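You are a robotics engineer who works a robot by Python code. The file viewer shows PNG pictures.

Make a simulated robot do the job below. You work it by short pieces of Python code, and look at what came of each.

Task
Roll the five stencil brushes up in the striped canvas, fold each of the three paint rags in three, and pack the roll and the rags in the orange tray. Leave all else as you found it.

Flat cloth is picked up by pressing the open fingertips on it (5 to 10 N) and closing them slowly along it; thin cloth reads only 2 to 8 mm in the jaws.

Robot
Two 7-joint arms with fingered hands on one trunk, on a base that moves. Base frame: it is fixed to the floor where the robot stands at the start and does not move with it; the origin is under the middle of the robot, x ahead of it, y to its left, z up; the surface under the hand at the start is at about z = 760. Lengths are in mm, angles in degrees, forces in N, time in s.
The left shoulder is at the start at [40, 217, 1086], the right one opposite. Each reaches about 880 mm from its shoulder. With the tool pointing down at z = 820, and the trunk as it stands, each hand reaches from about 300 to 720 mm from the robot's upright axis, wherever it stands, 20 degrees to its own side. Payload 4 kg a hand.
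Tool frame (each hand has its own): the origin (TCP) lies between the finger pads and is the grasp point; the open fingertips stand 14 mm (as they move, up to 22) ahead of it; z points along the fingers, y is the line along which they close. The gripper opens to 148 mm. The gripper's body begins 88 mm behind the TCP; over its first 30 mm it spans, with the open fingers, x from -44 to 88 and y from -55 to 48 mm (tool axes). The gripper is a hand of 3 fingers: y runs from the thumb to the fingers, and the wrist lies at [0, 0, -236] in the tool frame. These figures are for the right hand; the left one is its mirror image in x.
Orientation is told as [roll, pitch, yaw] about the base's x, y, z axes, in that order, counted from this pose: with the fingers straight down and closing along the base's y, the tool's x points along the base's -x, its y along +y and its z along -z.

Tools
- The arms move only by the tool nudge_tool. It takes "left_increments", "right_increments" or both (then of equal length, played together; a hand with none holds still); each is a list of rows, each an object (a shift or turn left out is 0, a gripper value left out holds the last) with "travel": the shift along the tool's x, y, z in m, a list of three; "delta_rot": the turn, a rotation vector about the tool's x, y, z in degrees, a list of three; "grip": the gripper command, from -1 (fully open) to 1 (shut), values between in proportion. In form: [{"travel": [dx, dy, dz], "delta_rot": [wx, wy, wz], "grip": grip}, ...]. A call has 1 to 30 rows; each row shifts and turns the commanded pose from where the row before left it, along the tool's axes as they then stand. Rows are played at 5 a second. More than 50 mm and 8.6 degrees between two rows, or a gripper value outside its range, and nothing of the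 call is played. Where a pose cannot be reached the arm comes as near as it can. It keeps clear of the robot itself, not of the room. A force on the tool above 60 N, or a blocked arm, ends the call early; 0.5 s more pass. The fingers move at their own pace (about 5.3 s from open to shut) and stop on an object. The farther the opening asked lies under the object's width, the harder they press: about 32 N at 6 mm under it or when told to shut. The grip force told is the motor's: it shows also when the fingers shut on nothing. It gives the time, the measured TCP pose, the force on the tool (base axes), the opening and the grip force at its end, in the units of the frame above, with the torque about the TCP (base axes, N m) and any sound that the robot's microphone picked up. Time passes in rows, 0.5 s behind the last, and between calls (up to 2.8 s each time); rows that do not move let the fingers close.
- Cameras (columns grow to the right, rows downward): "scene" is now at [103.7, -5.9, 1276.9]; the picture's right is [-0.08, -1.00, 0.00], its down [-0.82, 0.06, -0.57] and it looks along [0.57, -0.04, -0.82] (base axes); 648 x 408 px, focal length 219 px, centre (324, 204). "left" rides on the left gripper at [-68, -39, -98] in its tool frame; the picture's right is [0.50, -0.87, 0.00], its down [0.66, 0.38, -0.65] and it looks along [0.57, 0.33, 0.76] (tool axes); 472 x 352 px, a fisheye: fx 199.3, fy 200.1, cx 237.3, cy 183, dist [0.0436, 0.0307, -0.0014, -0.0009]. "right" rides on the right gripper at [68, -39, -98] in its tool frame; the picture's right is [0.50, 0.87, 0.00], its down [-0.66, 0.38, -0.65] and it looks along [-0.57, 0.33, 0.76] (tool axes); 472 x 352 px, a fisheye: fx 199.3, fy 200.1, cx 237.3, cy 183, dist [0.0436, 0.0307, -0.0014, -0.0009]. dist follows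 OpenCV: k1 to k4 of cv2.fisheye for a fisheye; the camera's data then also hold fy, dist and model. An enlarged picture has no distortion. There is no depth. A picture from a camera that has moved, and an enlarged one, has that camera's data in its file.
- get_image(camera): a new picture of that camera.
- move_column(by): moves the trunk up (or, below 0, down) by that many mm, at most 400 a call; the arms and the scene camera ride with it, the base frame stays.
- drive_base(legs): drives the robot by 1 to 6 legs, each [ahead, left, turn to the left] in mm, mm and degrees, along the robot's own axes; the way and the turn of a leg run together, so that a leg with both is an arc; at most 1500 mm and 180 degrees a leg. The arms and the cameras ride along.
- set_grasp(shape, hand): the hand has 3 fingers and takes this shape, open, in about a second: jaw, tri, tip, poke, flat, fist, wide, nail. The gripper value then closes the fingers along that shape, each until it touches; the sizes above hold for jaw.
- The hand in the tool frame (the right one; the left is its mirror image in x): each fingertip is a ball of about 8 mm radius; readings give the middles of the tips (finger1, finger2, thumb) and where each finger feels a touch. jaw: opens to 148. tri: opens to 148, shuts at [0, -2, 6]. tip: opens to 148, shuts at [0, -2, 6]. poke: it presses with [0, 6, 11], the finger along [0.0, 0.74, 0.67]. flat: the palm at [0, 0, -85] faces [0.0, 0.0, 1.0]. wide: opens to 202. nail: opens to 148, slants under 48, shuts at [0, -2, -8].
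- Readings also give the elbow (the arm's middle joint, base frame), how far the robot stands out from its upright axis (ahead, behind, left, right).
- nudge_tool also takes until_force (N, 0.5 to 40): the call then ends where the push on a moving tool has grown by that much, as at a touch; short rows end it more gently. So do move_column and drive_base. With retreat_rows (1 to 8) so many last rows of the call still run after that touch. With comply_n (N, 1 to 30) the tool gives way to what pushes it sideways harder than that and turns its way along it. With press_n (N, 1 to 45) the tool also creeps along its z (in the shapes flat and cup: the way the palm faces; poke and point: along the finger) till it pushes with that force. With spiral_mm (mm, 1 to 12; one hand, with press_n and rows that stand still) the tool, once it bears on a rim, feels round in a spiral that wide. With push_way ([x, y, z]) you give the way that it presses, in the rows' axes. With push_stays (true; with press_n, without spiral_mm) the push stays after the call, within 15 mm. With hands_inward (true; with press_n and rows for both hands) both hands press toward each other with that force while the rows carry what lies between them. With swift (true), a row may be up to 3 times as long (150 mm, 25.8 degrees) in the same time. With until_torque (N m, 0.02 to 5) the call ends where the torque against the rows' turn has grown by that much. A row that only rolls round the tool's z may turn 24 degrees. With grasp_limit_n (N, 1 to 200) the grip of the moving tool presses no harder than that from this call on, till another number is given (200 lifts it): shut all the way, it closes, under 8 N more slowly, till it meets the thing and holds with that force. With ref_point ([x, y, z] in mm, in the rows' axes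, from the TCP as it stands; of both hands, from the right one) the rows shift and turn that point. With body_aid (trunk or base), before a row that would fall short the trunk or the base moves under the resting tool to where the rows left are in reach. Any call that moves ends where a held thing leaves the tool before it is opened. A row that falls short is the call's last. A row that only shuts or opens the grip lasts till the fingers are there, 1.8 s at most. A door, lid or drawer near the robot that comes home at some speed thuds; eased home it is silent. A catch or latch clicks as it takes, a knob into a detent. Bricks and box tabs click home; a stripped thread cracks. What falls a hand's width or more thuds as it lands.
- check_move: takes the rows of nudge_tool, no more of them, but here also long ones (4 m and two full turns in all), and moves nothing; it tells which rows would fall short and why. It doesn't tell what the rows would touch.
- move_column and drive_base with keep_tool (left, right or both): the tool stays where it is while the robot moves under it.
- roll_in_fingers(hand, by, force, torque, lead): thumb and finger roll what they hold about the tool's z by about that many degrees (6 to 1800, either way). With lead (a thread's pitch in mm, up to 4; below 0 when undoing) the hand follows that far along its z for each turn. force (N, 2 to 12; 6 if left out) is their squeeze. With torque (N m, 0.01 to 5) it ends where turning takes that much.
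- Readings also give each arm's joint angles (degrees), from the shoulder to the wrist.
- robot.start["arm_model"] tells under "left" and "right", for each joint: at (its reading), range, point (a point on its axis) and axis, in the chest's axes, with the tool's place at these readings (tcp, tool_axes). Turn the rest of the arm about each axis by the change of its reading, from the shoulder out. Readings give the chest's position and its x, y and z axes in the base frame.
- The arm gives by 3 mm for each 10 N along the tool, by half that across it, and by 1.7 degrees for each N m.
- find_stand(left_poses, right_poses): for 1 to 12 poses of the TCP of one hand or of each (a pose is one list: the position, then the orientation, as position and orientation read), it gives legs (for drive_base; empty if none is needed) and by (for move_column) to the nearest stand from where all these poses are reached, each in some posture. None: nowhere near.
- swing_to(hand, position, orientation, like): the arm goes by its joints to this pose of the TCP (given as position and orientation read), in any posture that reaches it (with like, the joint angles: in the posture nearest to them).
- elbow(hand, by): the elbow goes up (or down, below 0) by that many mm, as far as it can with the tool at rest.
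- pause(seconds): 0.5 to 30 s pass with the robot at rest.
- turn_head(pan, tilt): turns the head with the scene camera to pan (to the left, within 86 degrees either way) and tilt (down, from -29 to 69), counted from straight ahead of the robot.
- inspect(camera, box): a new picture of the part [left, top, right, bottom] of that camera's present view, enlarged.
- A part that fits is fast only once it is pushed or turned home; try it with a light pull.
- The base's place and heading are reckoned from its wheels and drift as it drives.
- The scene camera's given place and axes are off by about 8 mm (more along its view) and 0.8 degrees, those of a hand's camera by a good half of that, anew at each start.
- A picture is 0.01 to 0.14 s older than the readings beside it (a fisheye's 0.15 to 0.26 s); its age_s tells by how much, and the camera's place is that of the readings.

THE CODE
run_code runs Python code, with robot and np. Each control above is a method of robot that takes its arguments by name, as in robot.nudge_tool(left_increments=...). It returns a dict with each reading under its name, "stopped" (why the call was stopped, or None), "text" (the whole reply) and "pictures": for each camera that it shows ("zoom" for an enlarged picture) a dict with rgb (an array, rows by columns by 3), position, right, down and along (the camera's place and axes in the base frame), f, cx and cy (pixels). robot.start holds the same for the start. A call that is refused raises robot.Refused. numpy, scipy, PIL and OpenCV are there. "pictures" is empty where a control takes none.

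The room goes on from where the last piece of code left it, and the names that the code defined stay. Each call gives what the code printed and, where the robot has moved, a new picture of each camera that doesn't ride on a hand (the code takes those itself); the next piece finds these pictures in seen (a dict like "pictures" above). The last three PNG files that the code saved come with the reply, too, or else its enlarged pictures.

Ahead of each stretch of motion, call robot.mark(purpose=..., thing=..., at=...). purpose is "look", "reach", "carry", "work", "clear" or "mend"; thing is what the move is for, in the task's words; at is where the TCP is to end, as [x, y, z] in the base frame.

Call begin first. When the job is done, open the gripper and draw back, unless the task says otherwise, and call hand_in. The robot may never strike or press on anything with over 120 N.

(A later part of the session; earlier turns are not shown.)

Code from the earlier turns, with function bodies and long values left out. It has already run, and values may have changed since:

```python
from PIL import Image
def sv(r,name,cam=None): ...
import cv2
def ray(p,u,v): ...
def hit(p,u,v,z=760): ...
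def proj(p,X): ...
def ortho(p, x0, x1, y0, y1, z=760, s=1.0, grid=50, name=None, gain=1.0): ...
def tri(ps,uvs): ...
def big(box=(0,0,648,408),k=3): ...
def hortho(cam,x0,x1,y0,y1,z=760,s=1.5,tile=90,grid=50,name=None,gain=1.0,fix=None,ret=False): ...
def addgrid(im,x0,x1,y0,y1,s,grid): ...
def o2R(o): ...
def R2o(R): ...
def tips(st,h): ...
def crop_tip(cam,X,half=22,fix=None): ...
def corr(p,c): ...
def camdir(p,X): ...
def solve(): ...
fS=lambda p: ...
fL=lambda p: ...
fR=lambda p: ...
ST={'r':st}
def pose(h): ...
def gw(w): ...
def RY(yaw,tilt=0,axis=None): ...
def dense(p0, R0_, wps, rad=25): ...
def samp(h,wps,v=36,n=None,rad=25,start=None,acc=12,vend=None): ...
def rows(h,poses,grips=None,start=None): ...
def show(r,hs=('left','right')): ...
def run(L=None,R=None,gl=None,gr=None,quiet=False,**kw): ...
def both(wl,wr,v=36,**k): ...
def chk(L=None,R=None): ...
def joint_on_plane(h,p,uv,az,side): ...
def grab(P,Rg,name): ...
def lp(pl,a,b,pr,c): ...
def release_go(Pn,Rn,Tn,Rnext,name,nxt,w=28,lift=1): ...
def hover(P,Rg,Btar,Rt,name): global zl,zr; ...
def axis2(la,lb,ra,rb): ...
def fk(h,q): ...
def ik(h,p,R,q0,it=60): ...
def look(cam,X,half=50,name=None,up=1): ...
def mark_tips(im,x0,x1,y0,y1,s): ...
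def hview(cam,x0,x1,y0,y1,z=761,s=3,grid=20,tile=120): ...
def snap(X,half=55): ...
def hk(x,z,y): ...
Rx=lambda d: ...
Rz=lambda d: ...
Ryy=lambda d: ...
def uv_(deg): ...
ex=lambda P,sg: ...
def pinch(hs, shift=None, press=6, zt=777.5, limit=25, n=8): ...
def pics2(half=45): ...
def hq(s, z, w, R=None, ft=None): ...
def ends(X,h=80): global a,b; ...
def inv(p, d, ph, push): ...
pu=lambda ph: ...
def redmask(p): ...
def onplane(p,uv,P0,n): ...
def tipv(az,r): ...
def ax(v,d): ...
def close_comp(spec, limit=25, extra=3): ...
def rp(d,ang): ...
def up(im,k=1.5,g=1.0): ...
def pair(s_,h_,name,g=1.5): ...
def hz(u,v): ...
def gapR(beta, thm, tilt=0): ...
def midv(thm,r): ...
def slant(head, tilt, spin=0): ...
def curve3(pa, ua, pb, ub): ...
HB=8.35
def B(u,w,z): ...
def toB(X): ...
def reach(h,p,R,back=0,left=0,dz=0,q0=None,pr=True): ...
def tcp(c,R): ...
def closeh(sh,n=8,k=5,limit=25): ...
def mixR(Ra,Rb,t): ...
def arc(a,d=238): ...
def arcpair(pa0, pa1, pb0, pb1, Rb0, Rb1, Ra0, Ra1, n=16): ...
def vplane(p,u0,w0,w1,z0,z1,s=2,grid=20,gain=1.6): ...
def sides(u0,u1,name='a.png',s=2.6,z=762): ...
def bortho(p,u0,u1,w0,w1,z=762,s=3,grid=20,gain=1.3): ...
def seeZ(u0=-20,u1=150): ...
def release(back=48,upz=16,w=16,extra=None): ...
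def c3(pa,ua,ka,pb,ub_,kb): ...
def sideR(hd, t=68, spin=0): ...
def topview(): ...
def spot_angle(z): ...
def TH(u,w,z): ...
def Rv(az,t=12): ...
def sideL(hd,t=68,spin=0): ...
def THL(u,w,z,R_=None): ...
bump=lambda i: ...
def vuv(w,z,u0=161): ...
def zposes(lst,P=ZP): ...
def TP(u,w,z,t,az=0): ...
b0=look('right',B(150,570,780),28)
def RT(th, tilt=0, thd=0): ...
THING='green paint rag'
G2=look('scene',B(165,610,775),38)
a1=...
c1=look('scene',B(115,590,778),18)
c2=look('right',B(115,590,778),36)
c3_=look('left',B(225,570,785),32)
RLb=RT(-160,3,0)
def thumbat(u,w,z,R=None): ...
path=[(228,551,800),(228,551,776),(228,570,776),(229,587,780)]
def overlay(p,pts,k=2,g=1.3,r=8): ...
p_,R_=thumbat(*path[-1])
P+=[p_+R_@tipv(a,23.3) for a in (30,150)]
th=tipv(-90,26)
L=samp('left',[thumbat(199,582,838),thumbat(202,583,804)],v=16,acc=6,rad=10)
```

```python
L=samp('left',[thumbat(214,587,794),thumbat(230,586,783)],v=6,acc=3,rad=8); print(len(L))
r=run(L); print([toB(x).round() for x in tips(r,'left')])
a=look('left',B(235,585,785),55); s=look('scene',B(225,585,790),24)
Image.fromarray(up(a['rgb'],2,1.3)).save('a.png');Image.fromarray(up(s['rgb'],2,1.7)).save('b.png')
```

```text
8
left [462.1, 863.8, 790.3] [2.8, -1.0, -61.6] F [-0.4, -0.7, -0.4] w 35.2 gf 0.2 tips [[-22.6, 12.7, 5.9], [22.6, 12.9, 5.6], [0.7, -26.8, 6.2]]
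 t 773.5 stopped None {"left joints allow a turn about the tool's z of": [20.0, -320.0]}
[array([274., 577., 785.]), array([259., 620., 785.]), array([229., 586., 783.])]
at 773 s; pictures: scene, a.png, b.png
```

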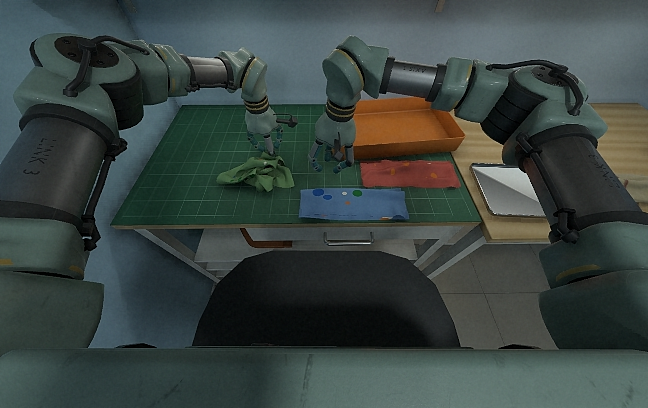

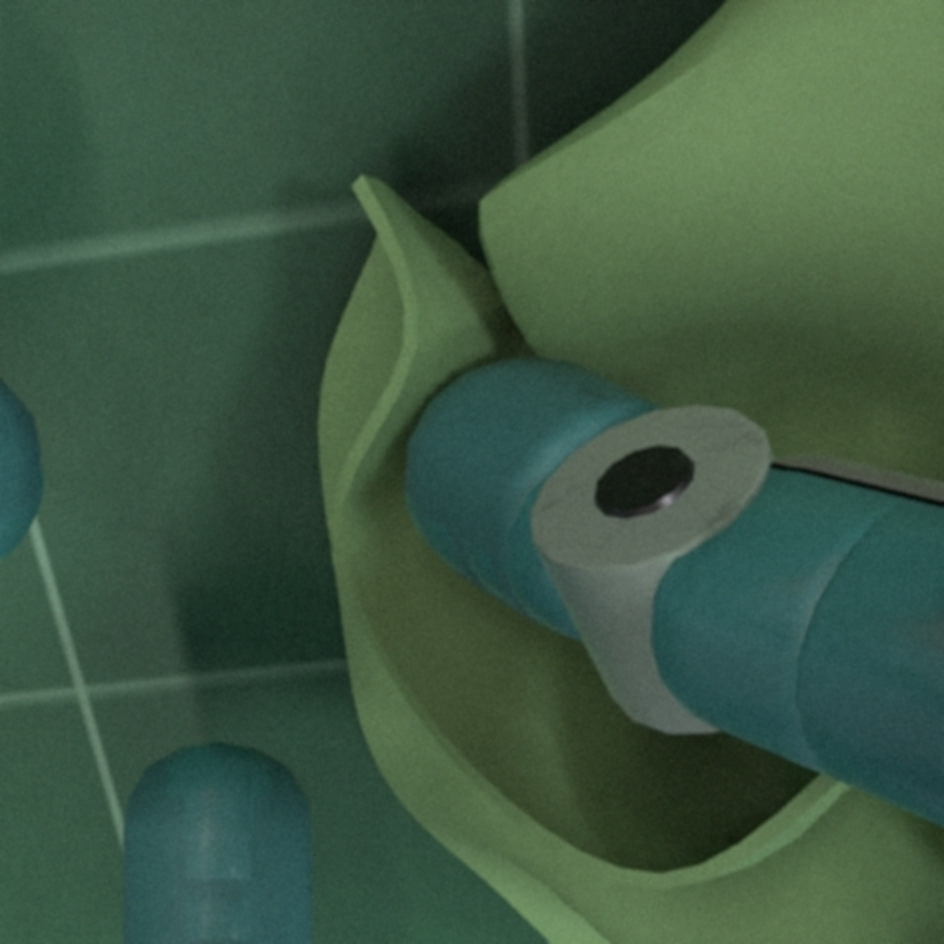

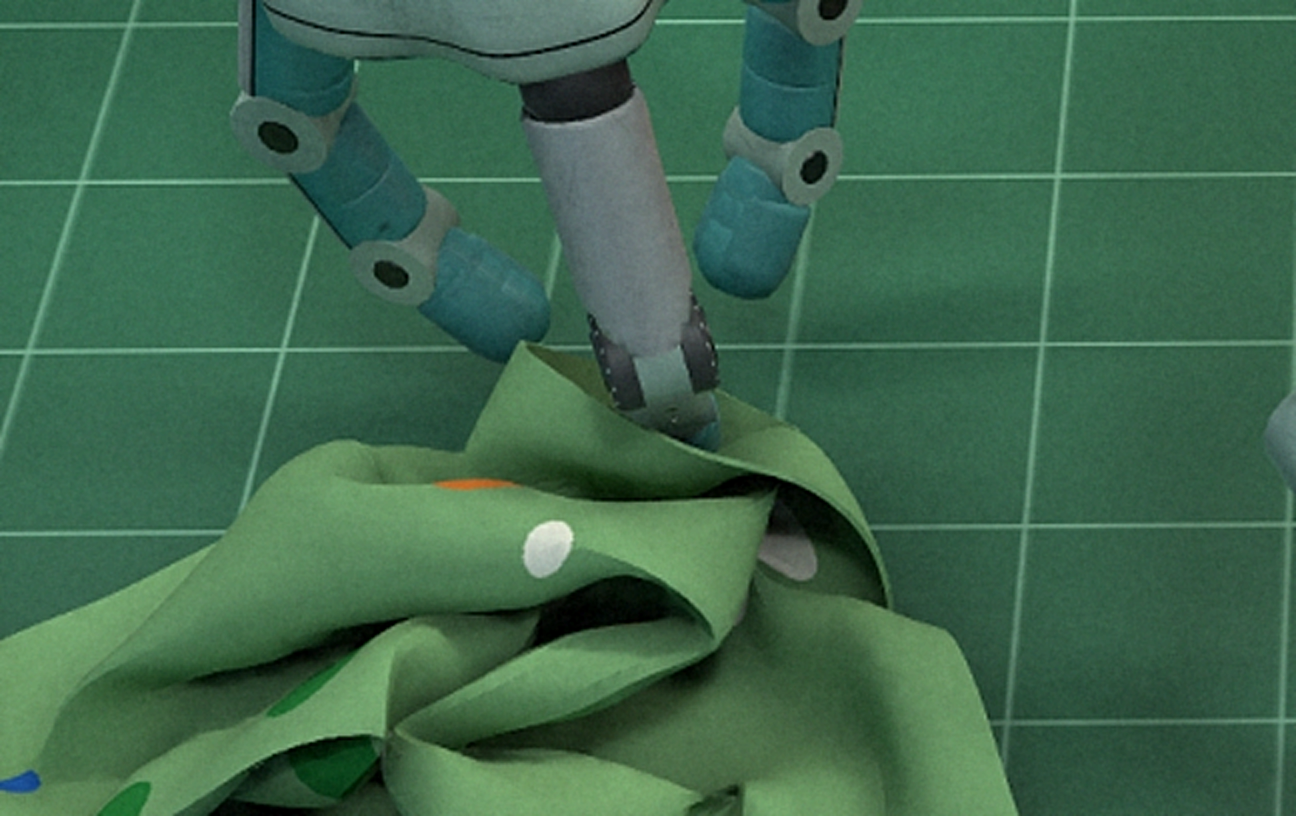

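```python
E=c3(a,[(360,180),(392,240),(410,320),(385,405),(347,490),(345,570),(385,680),(500,810),(650,876)],2,s,[(830,447),(790,426),(720,390),(650,375),(590,362),(525,343)],2)
print(toB(a['position']))
for q in [(420,215),(490,270),(500,330),(322,400),(345,650)]:
    print(q,[toB(hit(a,q[0]/2,q[1]/2,zz)).round()[:2].tolist() for zz in (761,770,780)])
b=look('right',B(230,580,790),30);Image.fromarray(up(b['rgb'],2,1.3)).save('c.png')
```

```text
[[239.0, 564.0, 771.0], [237.0, 567.0, 776.0], [237.0, 572.0, 781.0], [239.0, 578.0, 782.0], [243.0, 586.0, 781.0], [244.0, 593.0, 782.0], [241.0, 601.0, 787.0], [233.0, 606.0, 798.0], [223.0, 604.0, 808.0]]
[238.15343501 516.60130729 888.29814547]
(420, 215) [[235.0, 572.0], [235.0, 568.0], [235.0, 564.0]]
(490, 270) [[229.0, 578.0], [230.0, 573.0], [231.0, 569.0]]
(500, 330) [[229.0, 584.0], [229.0, 579.0], [230.0, 574.0]]
(322, 400) [[245.0, 588.0], [245.0, 583.0], [244.0, 578.0]]
(345, 650) [[246.0, 618.0], [245.0, 611.0], [245.0, 603.0]]
at 773 s; pictures: c.png
```

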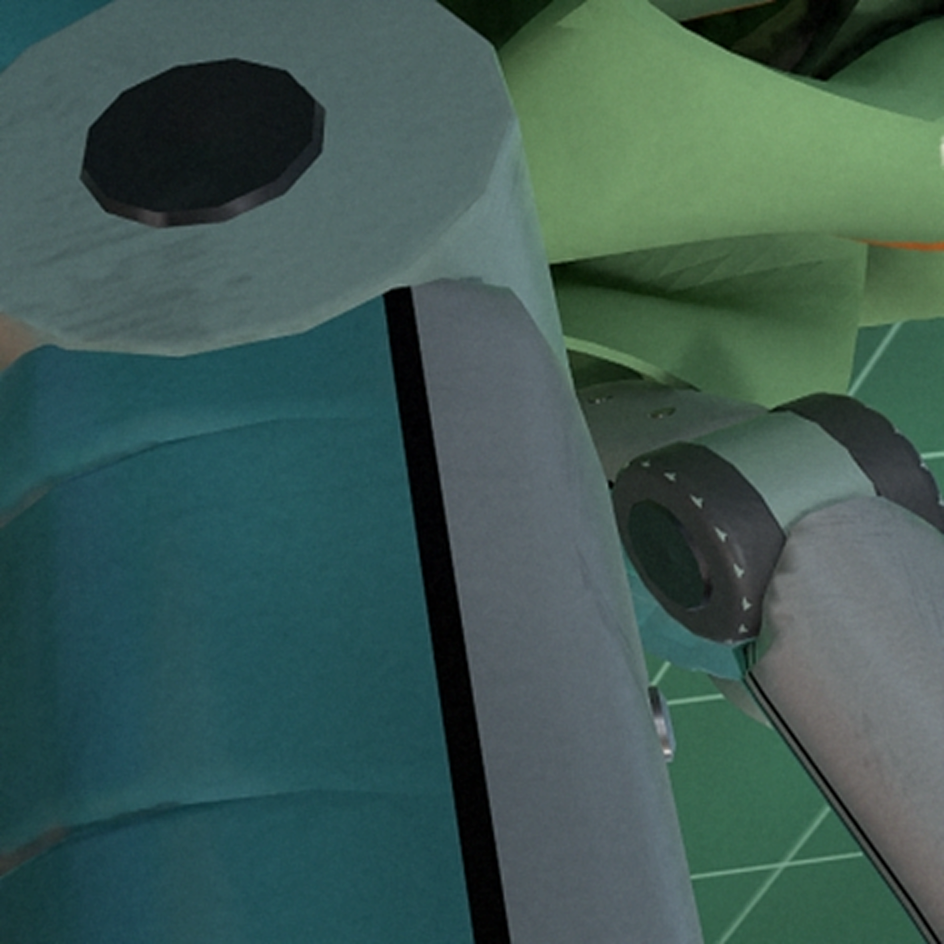

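```python
L=samp('left',[thumbat(220,589,784)],v=5,acc=3,rad=8); print(len(L))
r=run(L); print([toB(x).round() for x in tips(r,'left')])
a=look('left',B(230,585,785),55); s=look('scene',B(225,585,790),24)
Image.fromarray(up(a['rgb'],2,1.3)).save('a.png');Image.fromarray(up(s['rgb'],2,1.7)).save('b.png')
```

```text
4
left [452.1, 866.9, 791.4] [2.9, -1.0, -61.6] F [0.5, -1.1, -0.2] w 35.4 gf 0.1 tips [[-22.6, 12.7, 5.9], [22.6, 12.9, 5.6], [0.7, -26.8, 6.2]]
 t 774.6 stopped None {"left joints allow a turn about the tool's z of": [20.0, -310.0]}
[array([265., 582., 787.]), array([249., 624., 786.]), array([220., 590., 784.])]
at 775 s; pictures: scene, a.png, b.png
```

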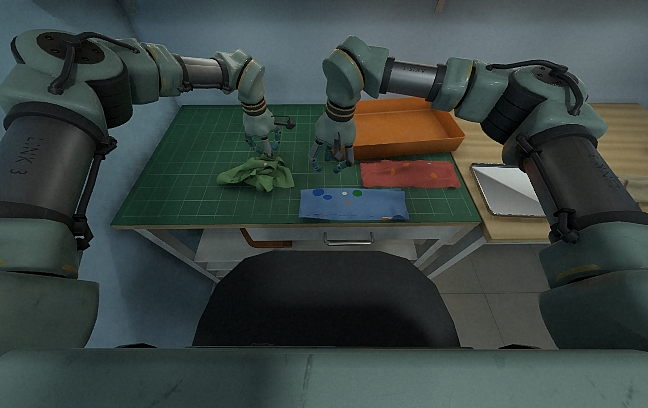

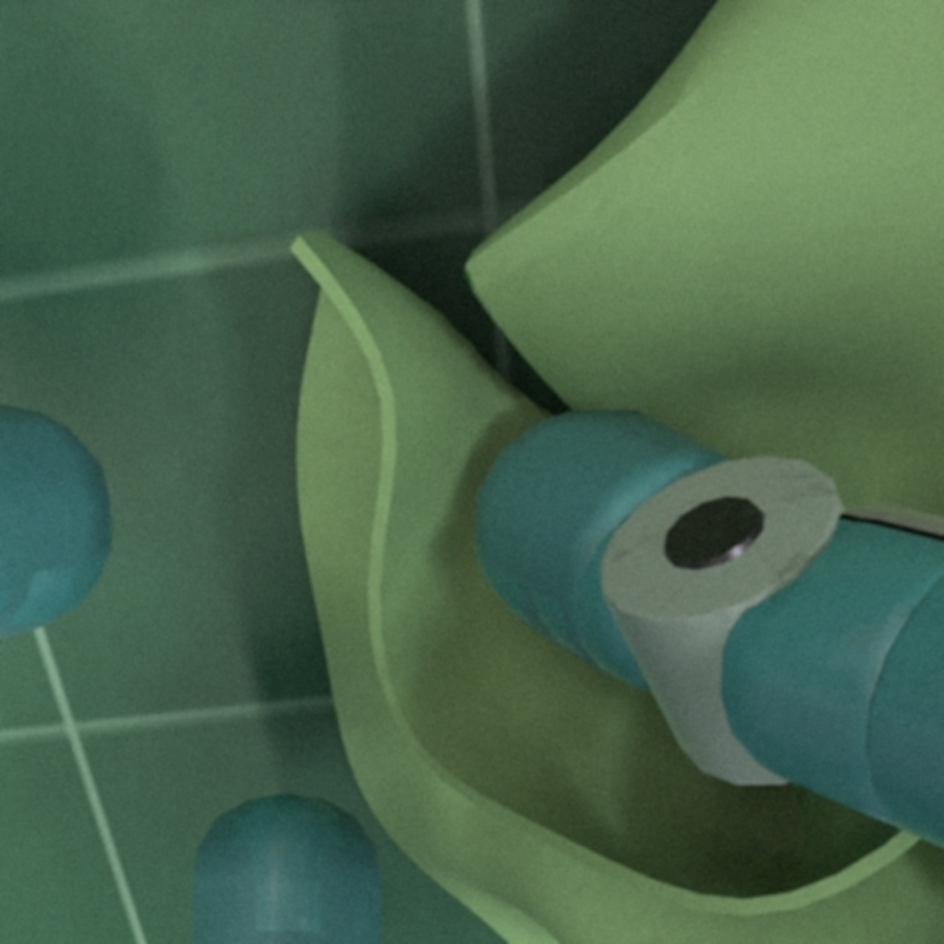

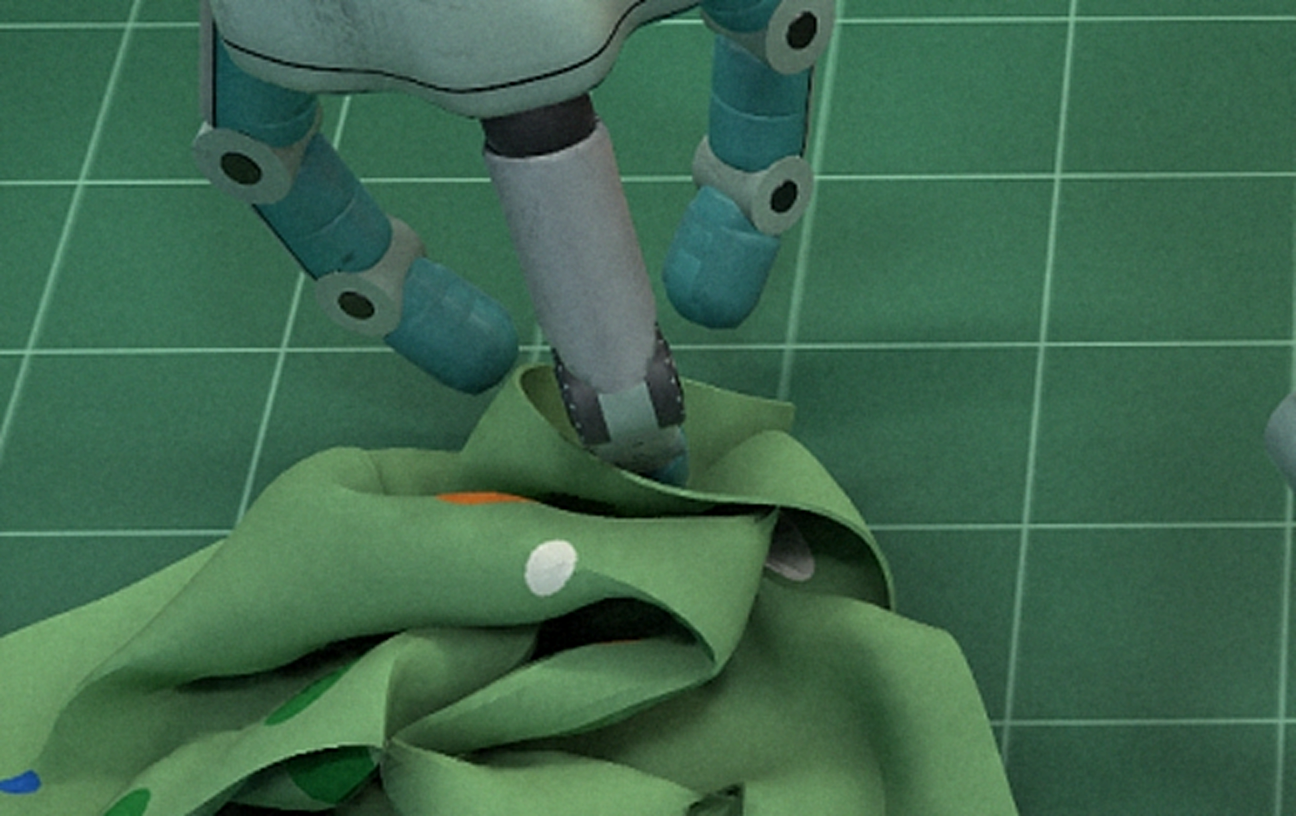

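```python
E=c3(a,[(297,245),(340,300),(380,370),(388,470),(375,580),(385,690),(450,785),(580,860),(740,905)],2,s,[(795,404),(740,393),(685,380),(620,372),(560,365),(530,365),(518,375)],2)
print(tri([a,s],[np.array((297,243))/2,np.array((794,404))/2]), toB(tri([a,s],[np.array((297,243))/2,np.array((794,404))/2])[0]))
for q in [(325,235),(430,300),(550,410),(298,450),(345,740),(450,640),(560,740)]:
    print(q,[toB(hit(a,q[0]/2,q[1]/2,zz)).round()[:2].tolist() for zz in (761,770,780)])
```

```text
[[240.0, 566.0, 778.0], [237.0, 569.0, 782.0], [234.0, 573.0, 786.0], [235.0, 580.0, 788.0], [237.0, 590.0, 788.0], [237.0, 599.0, 789.0], [233.0, 606.0, 794.0], [223.0, 608.0, 801.0], [213.0, 604.0, 811.0]]
(array([451.99533775, 832.16630982, 778.24058617]), [array([-0.2, -9.6]), array([-3.4, -1.2])]) [239.49171584 564.37004162 778.24058617]
(325, 235) [[239.0, 572.0], [238.0, 569.0], [237.0, 565.0]]
(430, 300) [[231.0, 579.0], [231.0, 575.0], [231.0, 571.0]]
(550, 410) [[221.0, 591.0], [222.0, 586.0], [222.0, 581.0]]
(298, 450) [[244.0, 592.0], [243.0, 587.0], [242.0, 582.0]]
(345, 740) [[245.0, 628.0], [243.0, 620.0], [242.0, 612.0]]
(450, 640) [[232.0, 616.0], [232.0, 609.0], [232.0, 602.0]]
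(560, 740) [[222.0, 630.0], [222.0, 623.0], [223.0, 614.0]]
at 775 s; pictures: none, as the robot has not moved
```

```python
L=samp('left',[thumbat(223,588,775),thumbat(229,588,772)],v=5,acc=3,rad=4); print(len(L))
r=run(L,until_force=5); print([toB(x).round() for x in tips(r,'left')])
a=look('left',B(235,585,778),55)
Image.fromarray(up(a['rgb'],2,1.3)).save('a.png')
s=look('scene',B(225,585,790),24);Image.fromarray(up(s['rgb'],2,1.7)).save('b.png')
```

```text
5
left [460.2, 865.7, 779.5] [2.7, -1.0, -62.1] F [-0.6, -1.1, -0.6] w 35.4 gf 0.1 tips [[-22.6, 12.7, 5.9], [22.6, 12.9, 5.6], [0.7, -26.8, 6.2]]
 t 776.0 stopped None {"left joints allow a turn about the tool's z of": [20.0, -320.0]}
[array([272., 579., 775.]), array([257., 622., 774.]), array([227., 588., 772.])]
at 776 s; pictures: scene, a.png, b.png
```

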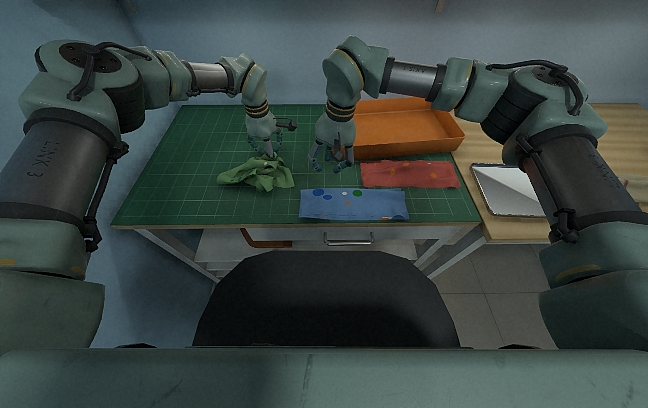

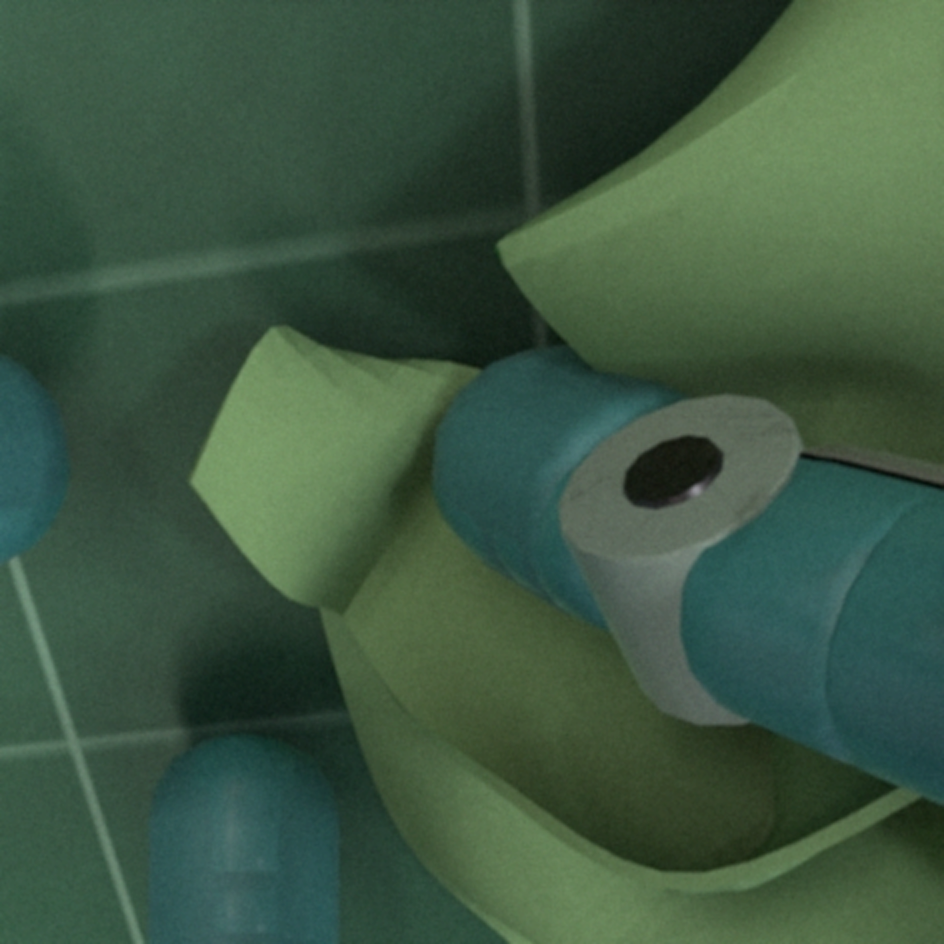

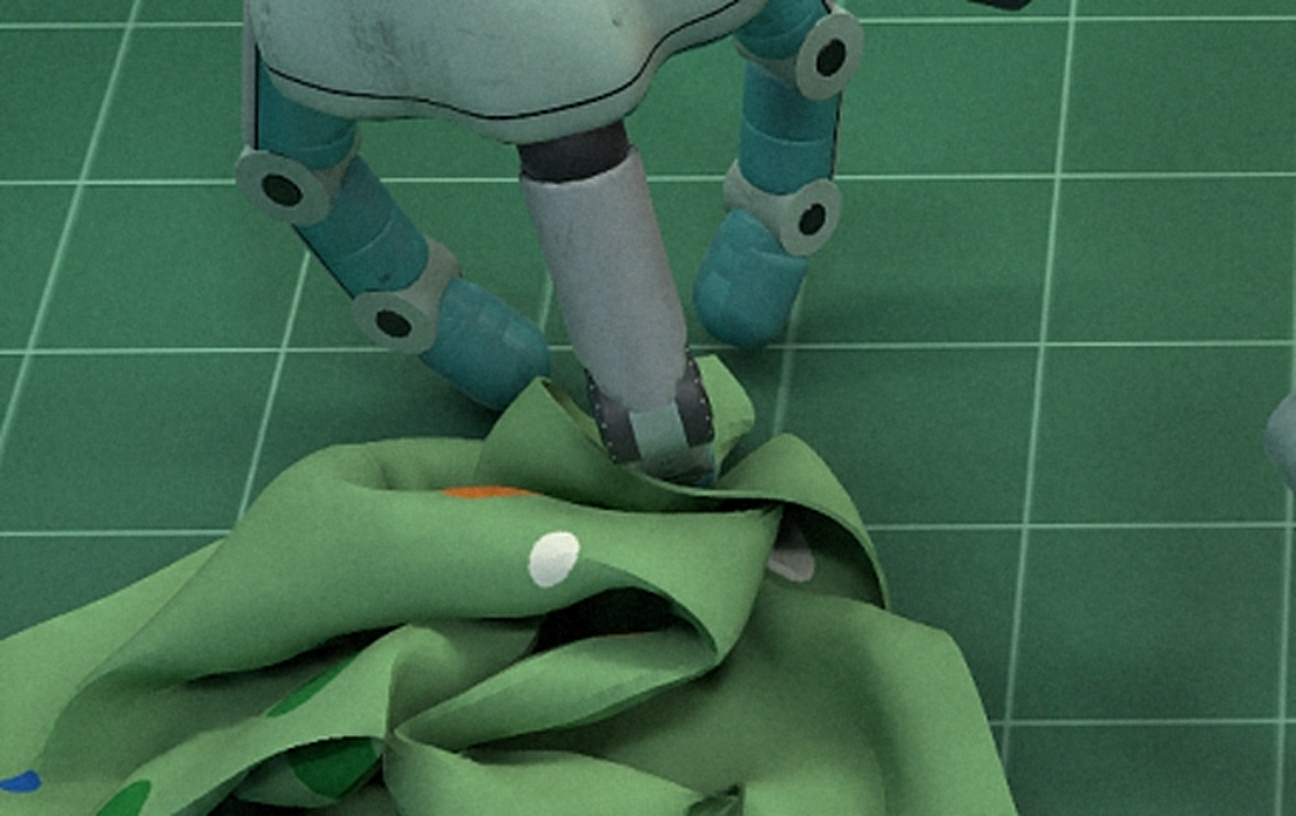

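```python
for pa,pb in [((280,328),(753,420)),((192,482),(713,357)),((280,328),(745,395)),((370,355),(735,445))]:
    X,e=tri([a,s],[np.array(pa)/2,np.array(pb)/2]); print(toB(X).round(1),e)
for q in [(280,328),(192,482),(280,592),(345,612),(470,365)]:
    print(q,[toB(hit(a,q[0]/2,q[1]/2,zz)).round()[:2].tolist() for zz in (761,770,780)])
T=tips(ST['r'],'left')
Image.fromarray(overlay(s,list(T),g=1.7)).save('b.png')
s2=look('scene',B(245,585,775),10);Image.fromarray(up(s2['rgb'],2,1.9)).save('c.png')
```

```text
[246.7 574.2 767.1] [array([ 0.3, -4.2]), array([-1.4, -0.8])]
[254.2 581.1 776.4] [array([ 0.8, -5. ]), array([-1.7, -1.2])]
[246.6 573.2 772.6] [array([-0.4,  6.9]), array([2.5, 1.3])]
[240.1 577.1 767.2] [array([ 0.6, -6.1]), array([-2.1, -1.1])]
(280, 328) [[247.0, 578.0], [247.0, 573.0], [246.0, 568.0]]
(192, 482) [[257.0, 591.0], [256.0, 586.0], [254.0, 580.0]]
(280, 592) [[251.0, 604.0], [250.0, 598.0], [249.0, 591.0]]
(345, 612) [[246.0, 608.0], [245.0, 601.0], [244.0, 593.0]]
(470, 365) [[232.0, 584.0], [233.0, 579.0], [233.0, 573.0]]
at 776 s; pictures: b.png, c.png
```

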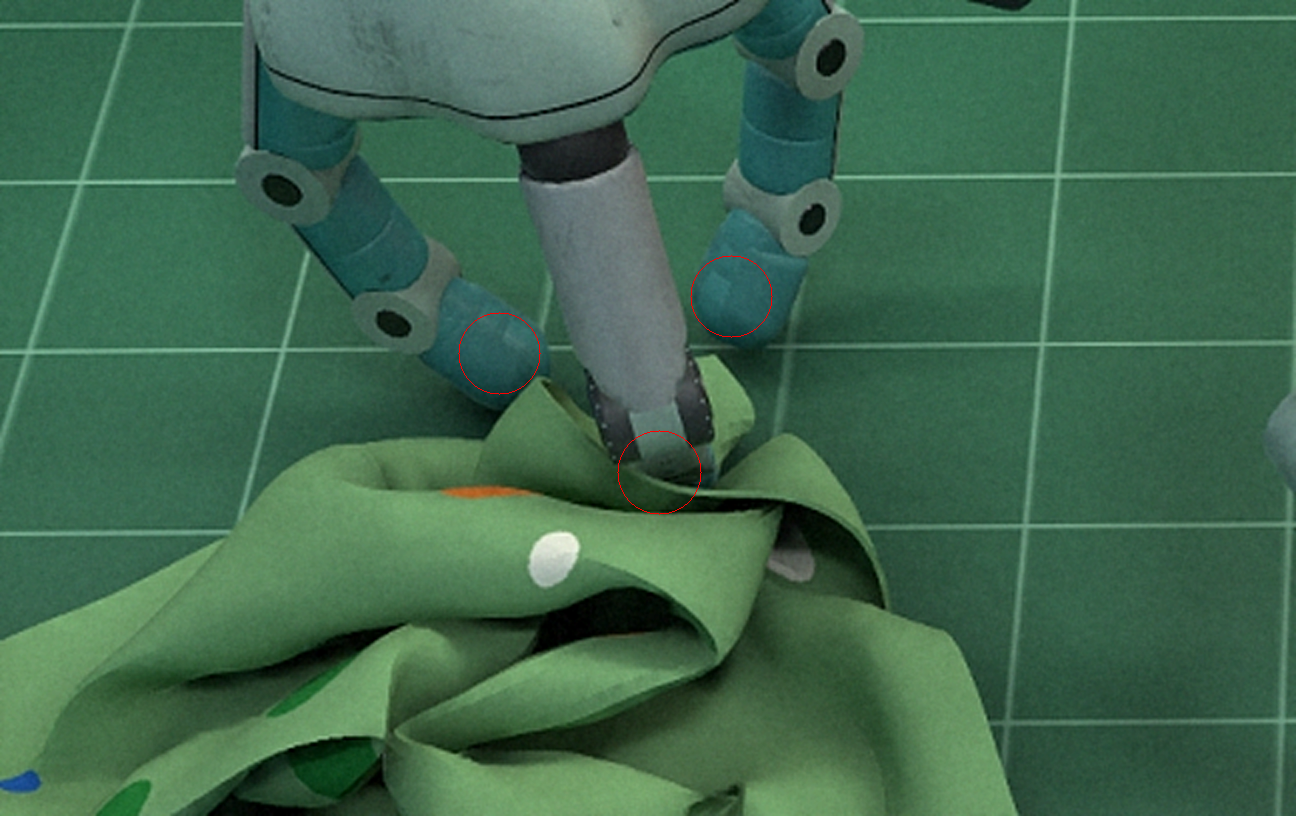

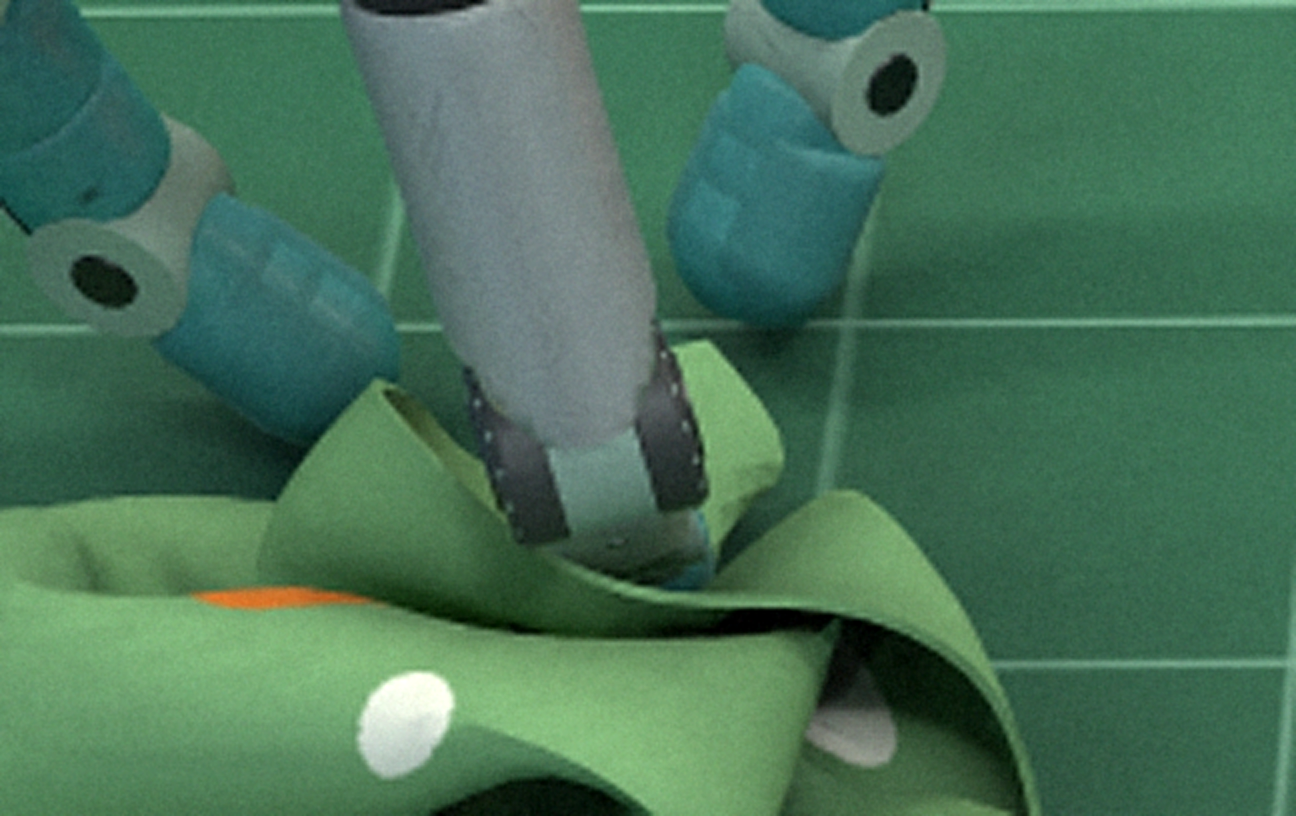

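```python
RLc=RT(-160,-2,0)
L=samp('left',[thumbat(229,588,771.5,RLc)],v=12,acc=6); print(len(L))
if 'every row' in chk(L):
    r=run(L,until_force=5); print([toB(x).round(1) for x in tips(r,'left')])
    d=uv_(HB+20)[0]
    r=closeh({'left':-13*d},n=9,k=6); print([toB(x).round(1) for x in tips(r,'left')])
    a=look('left',B(238,590,775),55)
    Image.fromarray(up(a['rgb'],2,1.3)).save('a.png')
    s=look('scene',B(225,585,790),24);Image.fromarray(up(s['rgb'],2,1.7)).save('b.png')
```

```text
5
every row is in reach
left fingertips at the last pose, as now bent (base frame): [[483.0, 852.0, 770.0], [462.0, 892.0, 770.0], [438.0, 854.0, 771.0]]
left [461.6, 865.6, 776.9] [-1.9, 0.5, -61.5] F [1.1, -1.0, 1.2] w 35.6 gf 0.1 tips [[-22.6, 12.7, 5.9], [22.6, 12.9, 5.6], [0.7, -26.8, 6.2]]
 t 777.5 stopped None {'left_touch': [[-18.6, 16.8, 14.6], None, None], "left joints allow a turn about the tool's z of": [10.0, -330.0]}
[array([273.3, 579.2, 770.4]), array([258. , 621.7, 771.1]), array([228.3, 587.5, 771.6])]
left [450.4, 860.0, 777.7] [-1.7, 0.4, -61.6] F [0.7, -0.6, 2.9] w 0.0 gf 25.0 tips [[-7.4, 6.6, 6.1], [2.1, 4.1, 2.2], [0.4, -4.2, 5.7]]
 t 779.9 stopped None {'left_mean force': [1.69, -0.11, 3.65], 'right_mean force': [-0.66, -1.12, -0.56], "left joints allow a turn about the tool's z of": [20.0, -320.0]}
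[array([250.5, 587.4, 771.4]), array([245. , 595.5, 775.4]), array([237.7, 591.1, 772.1])]
at 780 s; pictures: scene, a.png, b.png
```

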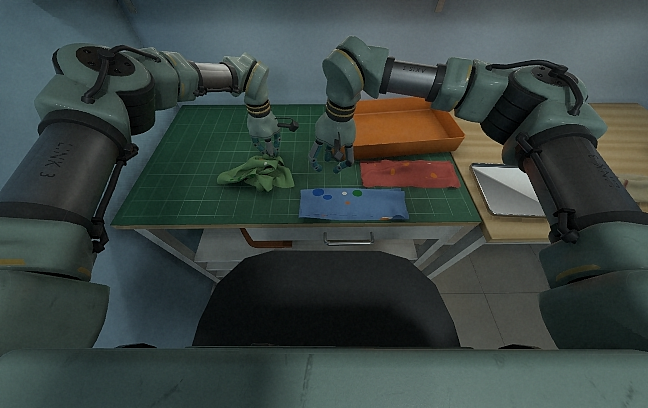

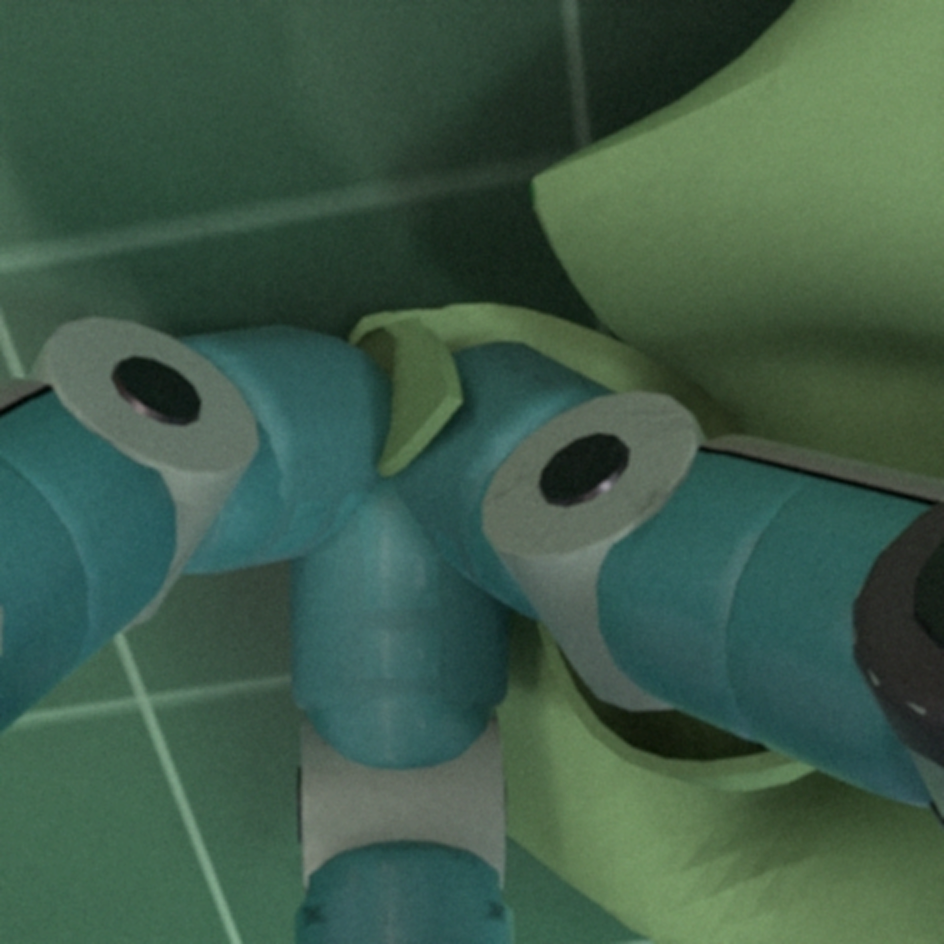

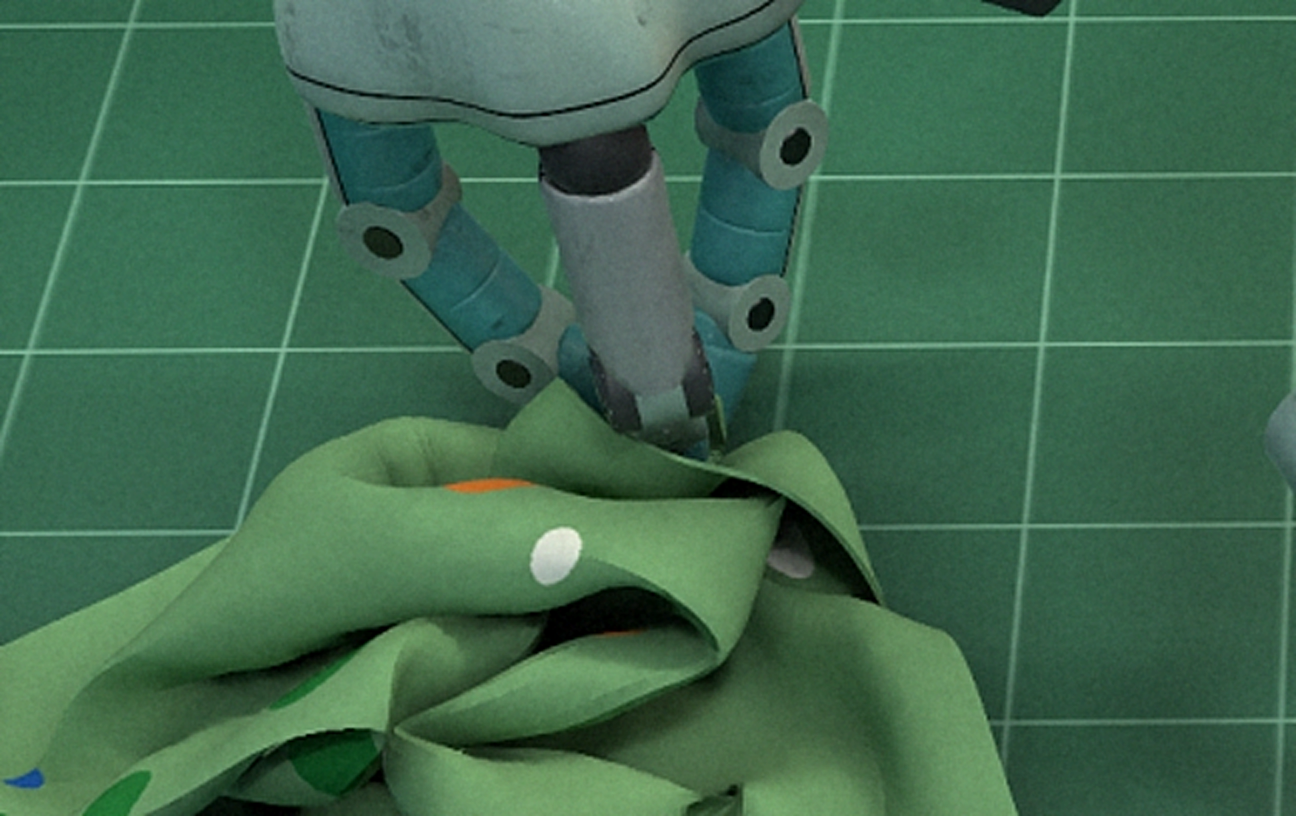

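```python
RLd=RT(-140,10,-60); RRa=RT(-126,0)
robot.mark(purpose='reach',thing=THING,at=[float(x) for x in B(138,535,777)])
L,R=both([(B(236,604,800),mixR(pose('left')[1],RLd,.5)),(B(228,628,818),RLd)],[(B(134,505,835),RRa),(B(138,533,806),RRa)],v=22,acc=8); print(len(L))
if 'every row' in chk(L,R):
    r=run(L,R,gr=gw(28)); print([toB(x).round(1) for x in tips(r,'right')])
    a=look('left',pose('left')[0],55); b=look('right',B(138,533,765),60)
    Image.fromarray(np.hstack([up(a['rgb'],1.5,1.3),up(b['rgb'],1.5,1.3)])).save('a.png')
    s=look('scene',B(185,585,790),38);Image.fromarray(up(s['rgb'],2,1.7)).save('b.png')
    Image.fromarray(bortho(b,90,190,480,590,z=765,s=7,grid=10)).save('c.png')
```

```text
9
every row is in reach
left fingertips at the last pose, as now bent (base frame): [[441.0, 893.0, 811.0], [432.0, 897.0, 814.0], [428.0, 889.0, 811.0]]
right fingertips at the last pose, as now bent (base frame): [[343.0, 807.0, 800.0], [381.0, 786.0, 800.0], [345.0, 763.0, 800.0]]
left [430.5, 893.8, 816.8] [-2.1, -9.6, -41.5] F [0.5, -0.9, -0.8] w 0.0 gf 25.2 tips [[-7.4, 6.6, 6.1], [2.1, 4.1, 2.2], [0.4, -4.2, 5.7]]
right [356.5, 785.0, 806.0] [-0.2, 0.1, -27.6] F [-1.4, -0.7, -1.1] w 27.2 gf 0.0 tips [[18.6, 11.4, 5.4], [-18.5, 11.4, 5.9], [-0.1, -22.1, 6.3]]
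 t 782.9 stopped None {"left joints allow a turn about the tool's z of": [40.0, -300.0], "right joints allow a turn about the tool's z of": [10.0, -340.0]}
[array([129.8, 551.7, 800.6]), array([159.8, 529.9, 800. ]), array([125.2, 513.6, 799.8])]
at 783 s; pictures: scene, a.png, b.png, c.png
```

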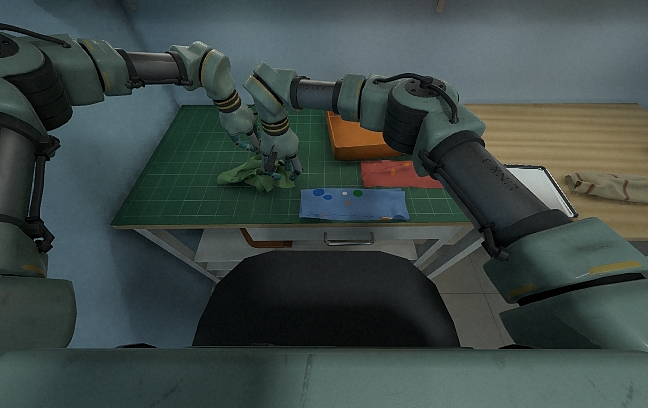

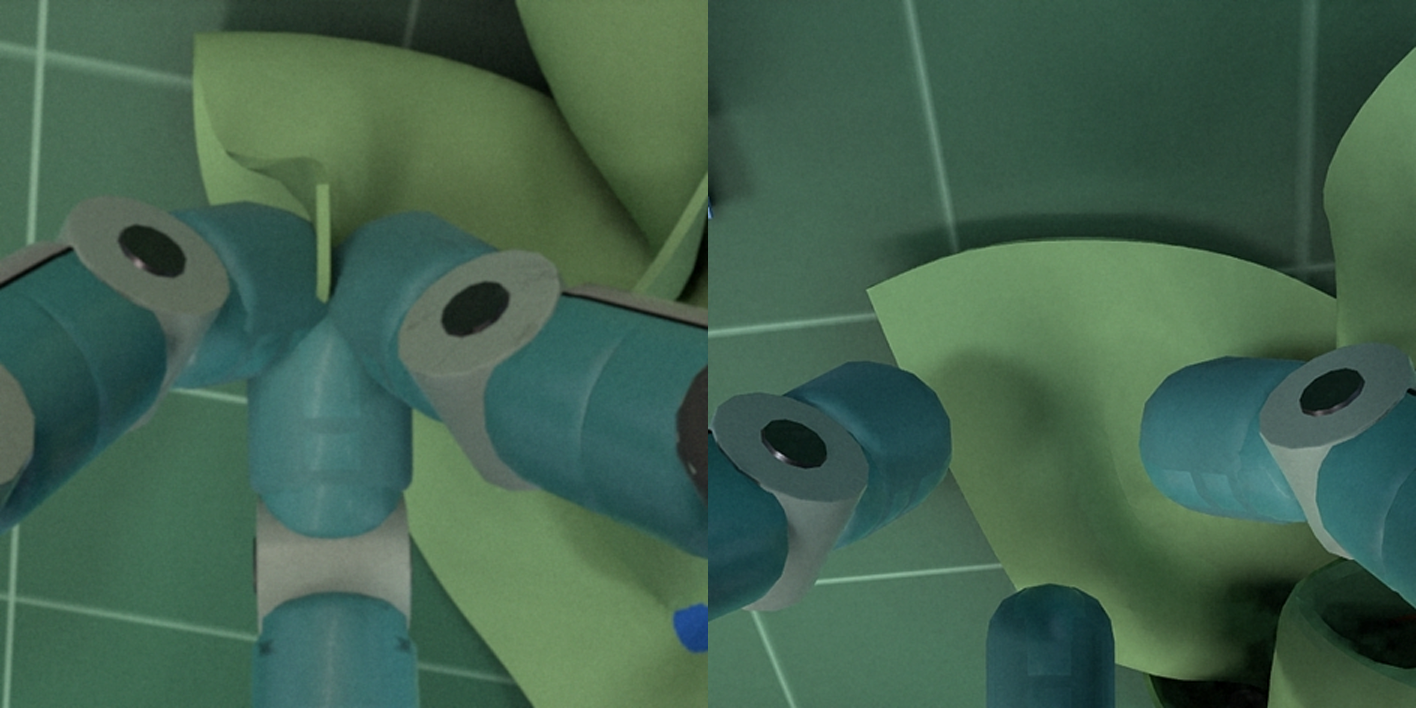

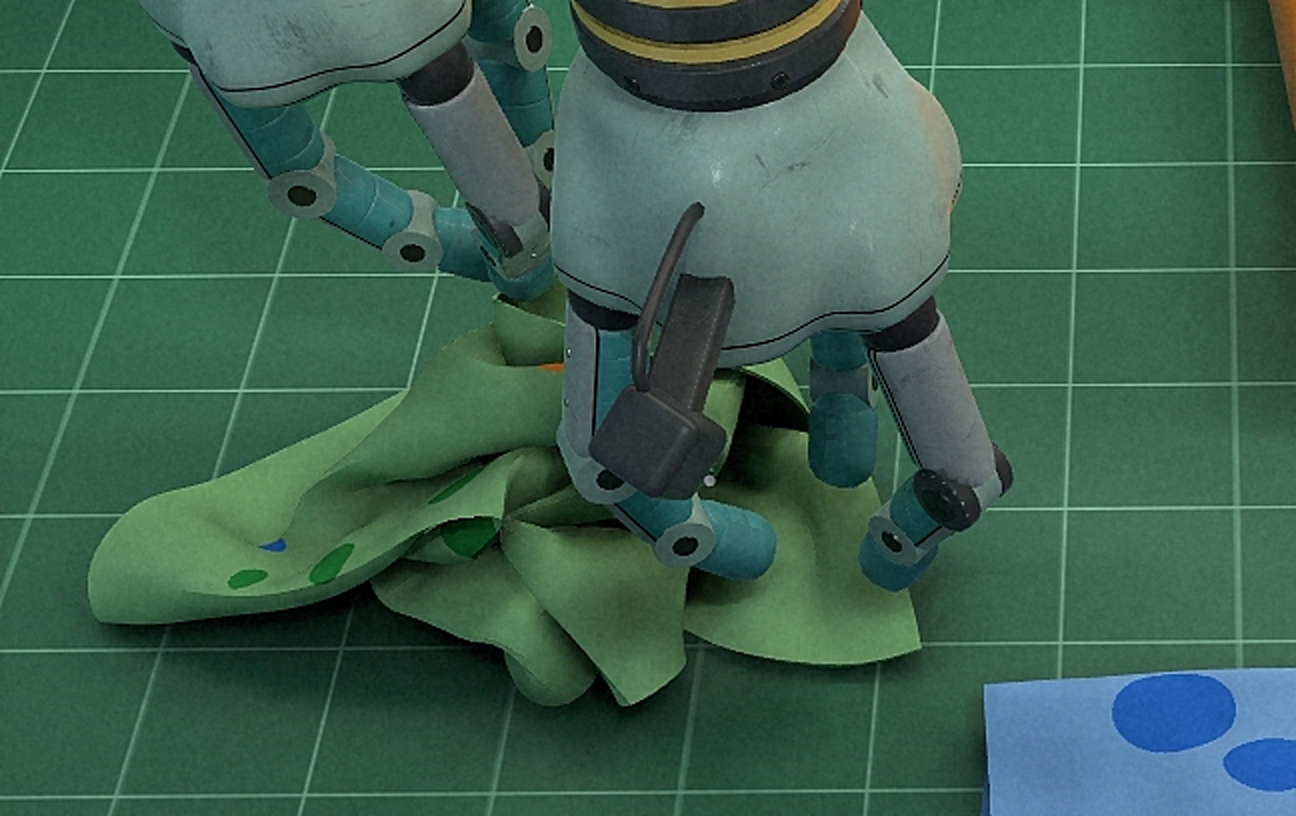

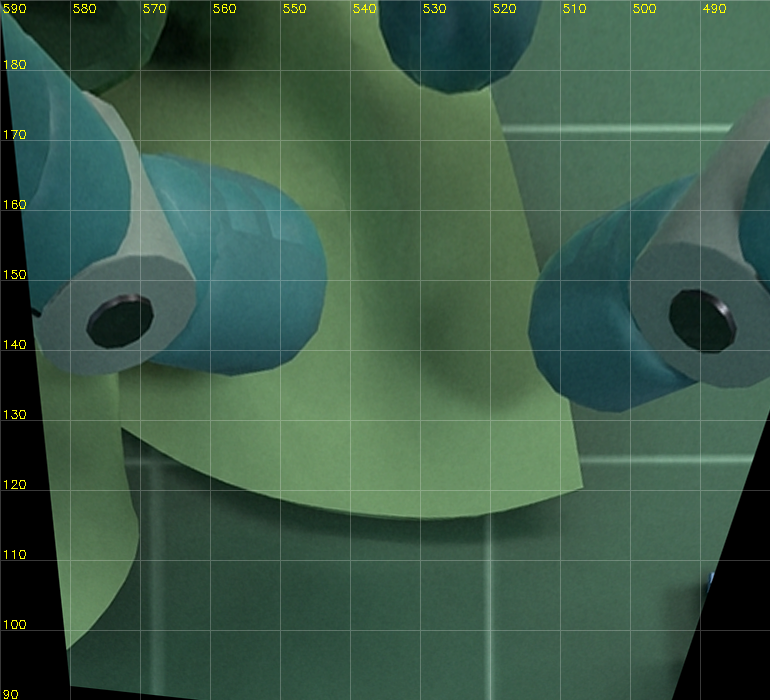

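```python
robot.mark(purpose='reach',thing=THING,at=[float(x) for x in B(139,535,776)])
r=pinch({'right':(B(139.5,535,0),RRa)},press=6,zt=779,n=8)
b=look('right',pose('right')[0],55); b2=look('right',pose('left')[0],25)
Image.fromarray(np.hstack([up(b['rgb'],1.5,1.3),up(b2['rgb'],1.5,1.3)])).save('a.png')
s=look('scene',B(185,585,790),38);Image.fromarray(up(s['rgb'],2,1.7)).save('b.png')
```

```text
pressed [([357.9, 789.0, 775.9], [-1.8, -1.3, 7.4])] None
right [357.5, 789.2, 773.5] [-0.2, 0.1, -27.5] F [-0.5, -0.7, 0.8] w 18.8 gf 24.1 tips [[5.6, 2.2, 1.4], [-8.3, 2.3, 1.6], [0.1, -12.0, 1.5]]
 t 789.1 stopped None {'left_mean force': [0.22, -0.62, -0.56], 'right_mean force': [-0.93, -1.0, 3.68], "right joints allow a turn about the tool's z of": [10.0, -340.0]}
at 789 s; pictures: scene, a.png, b.png
```

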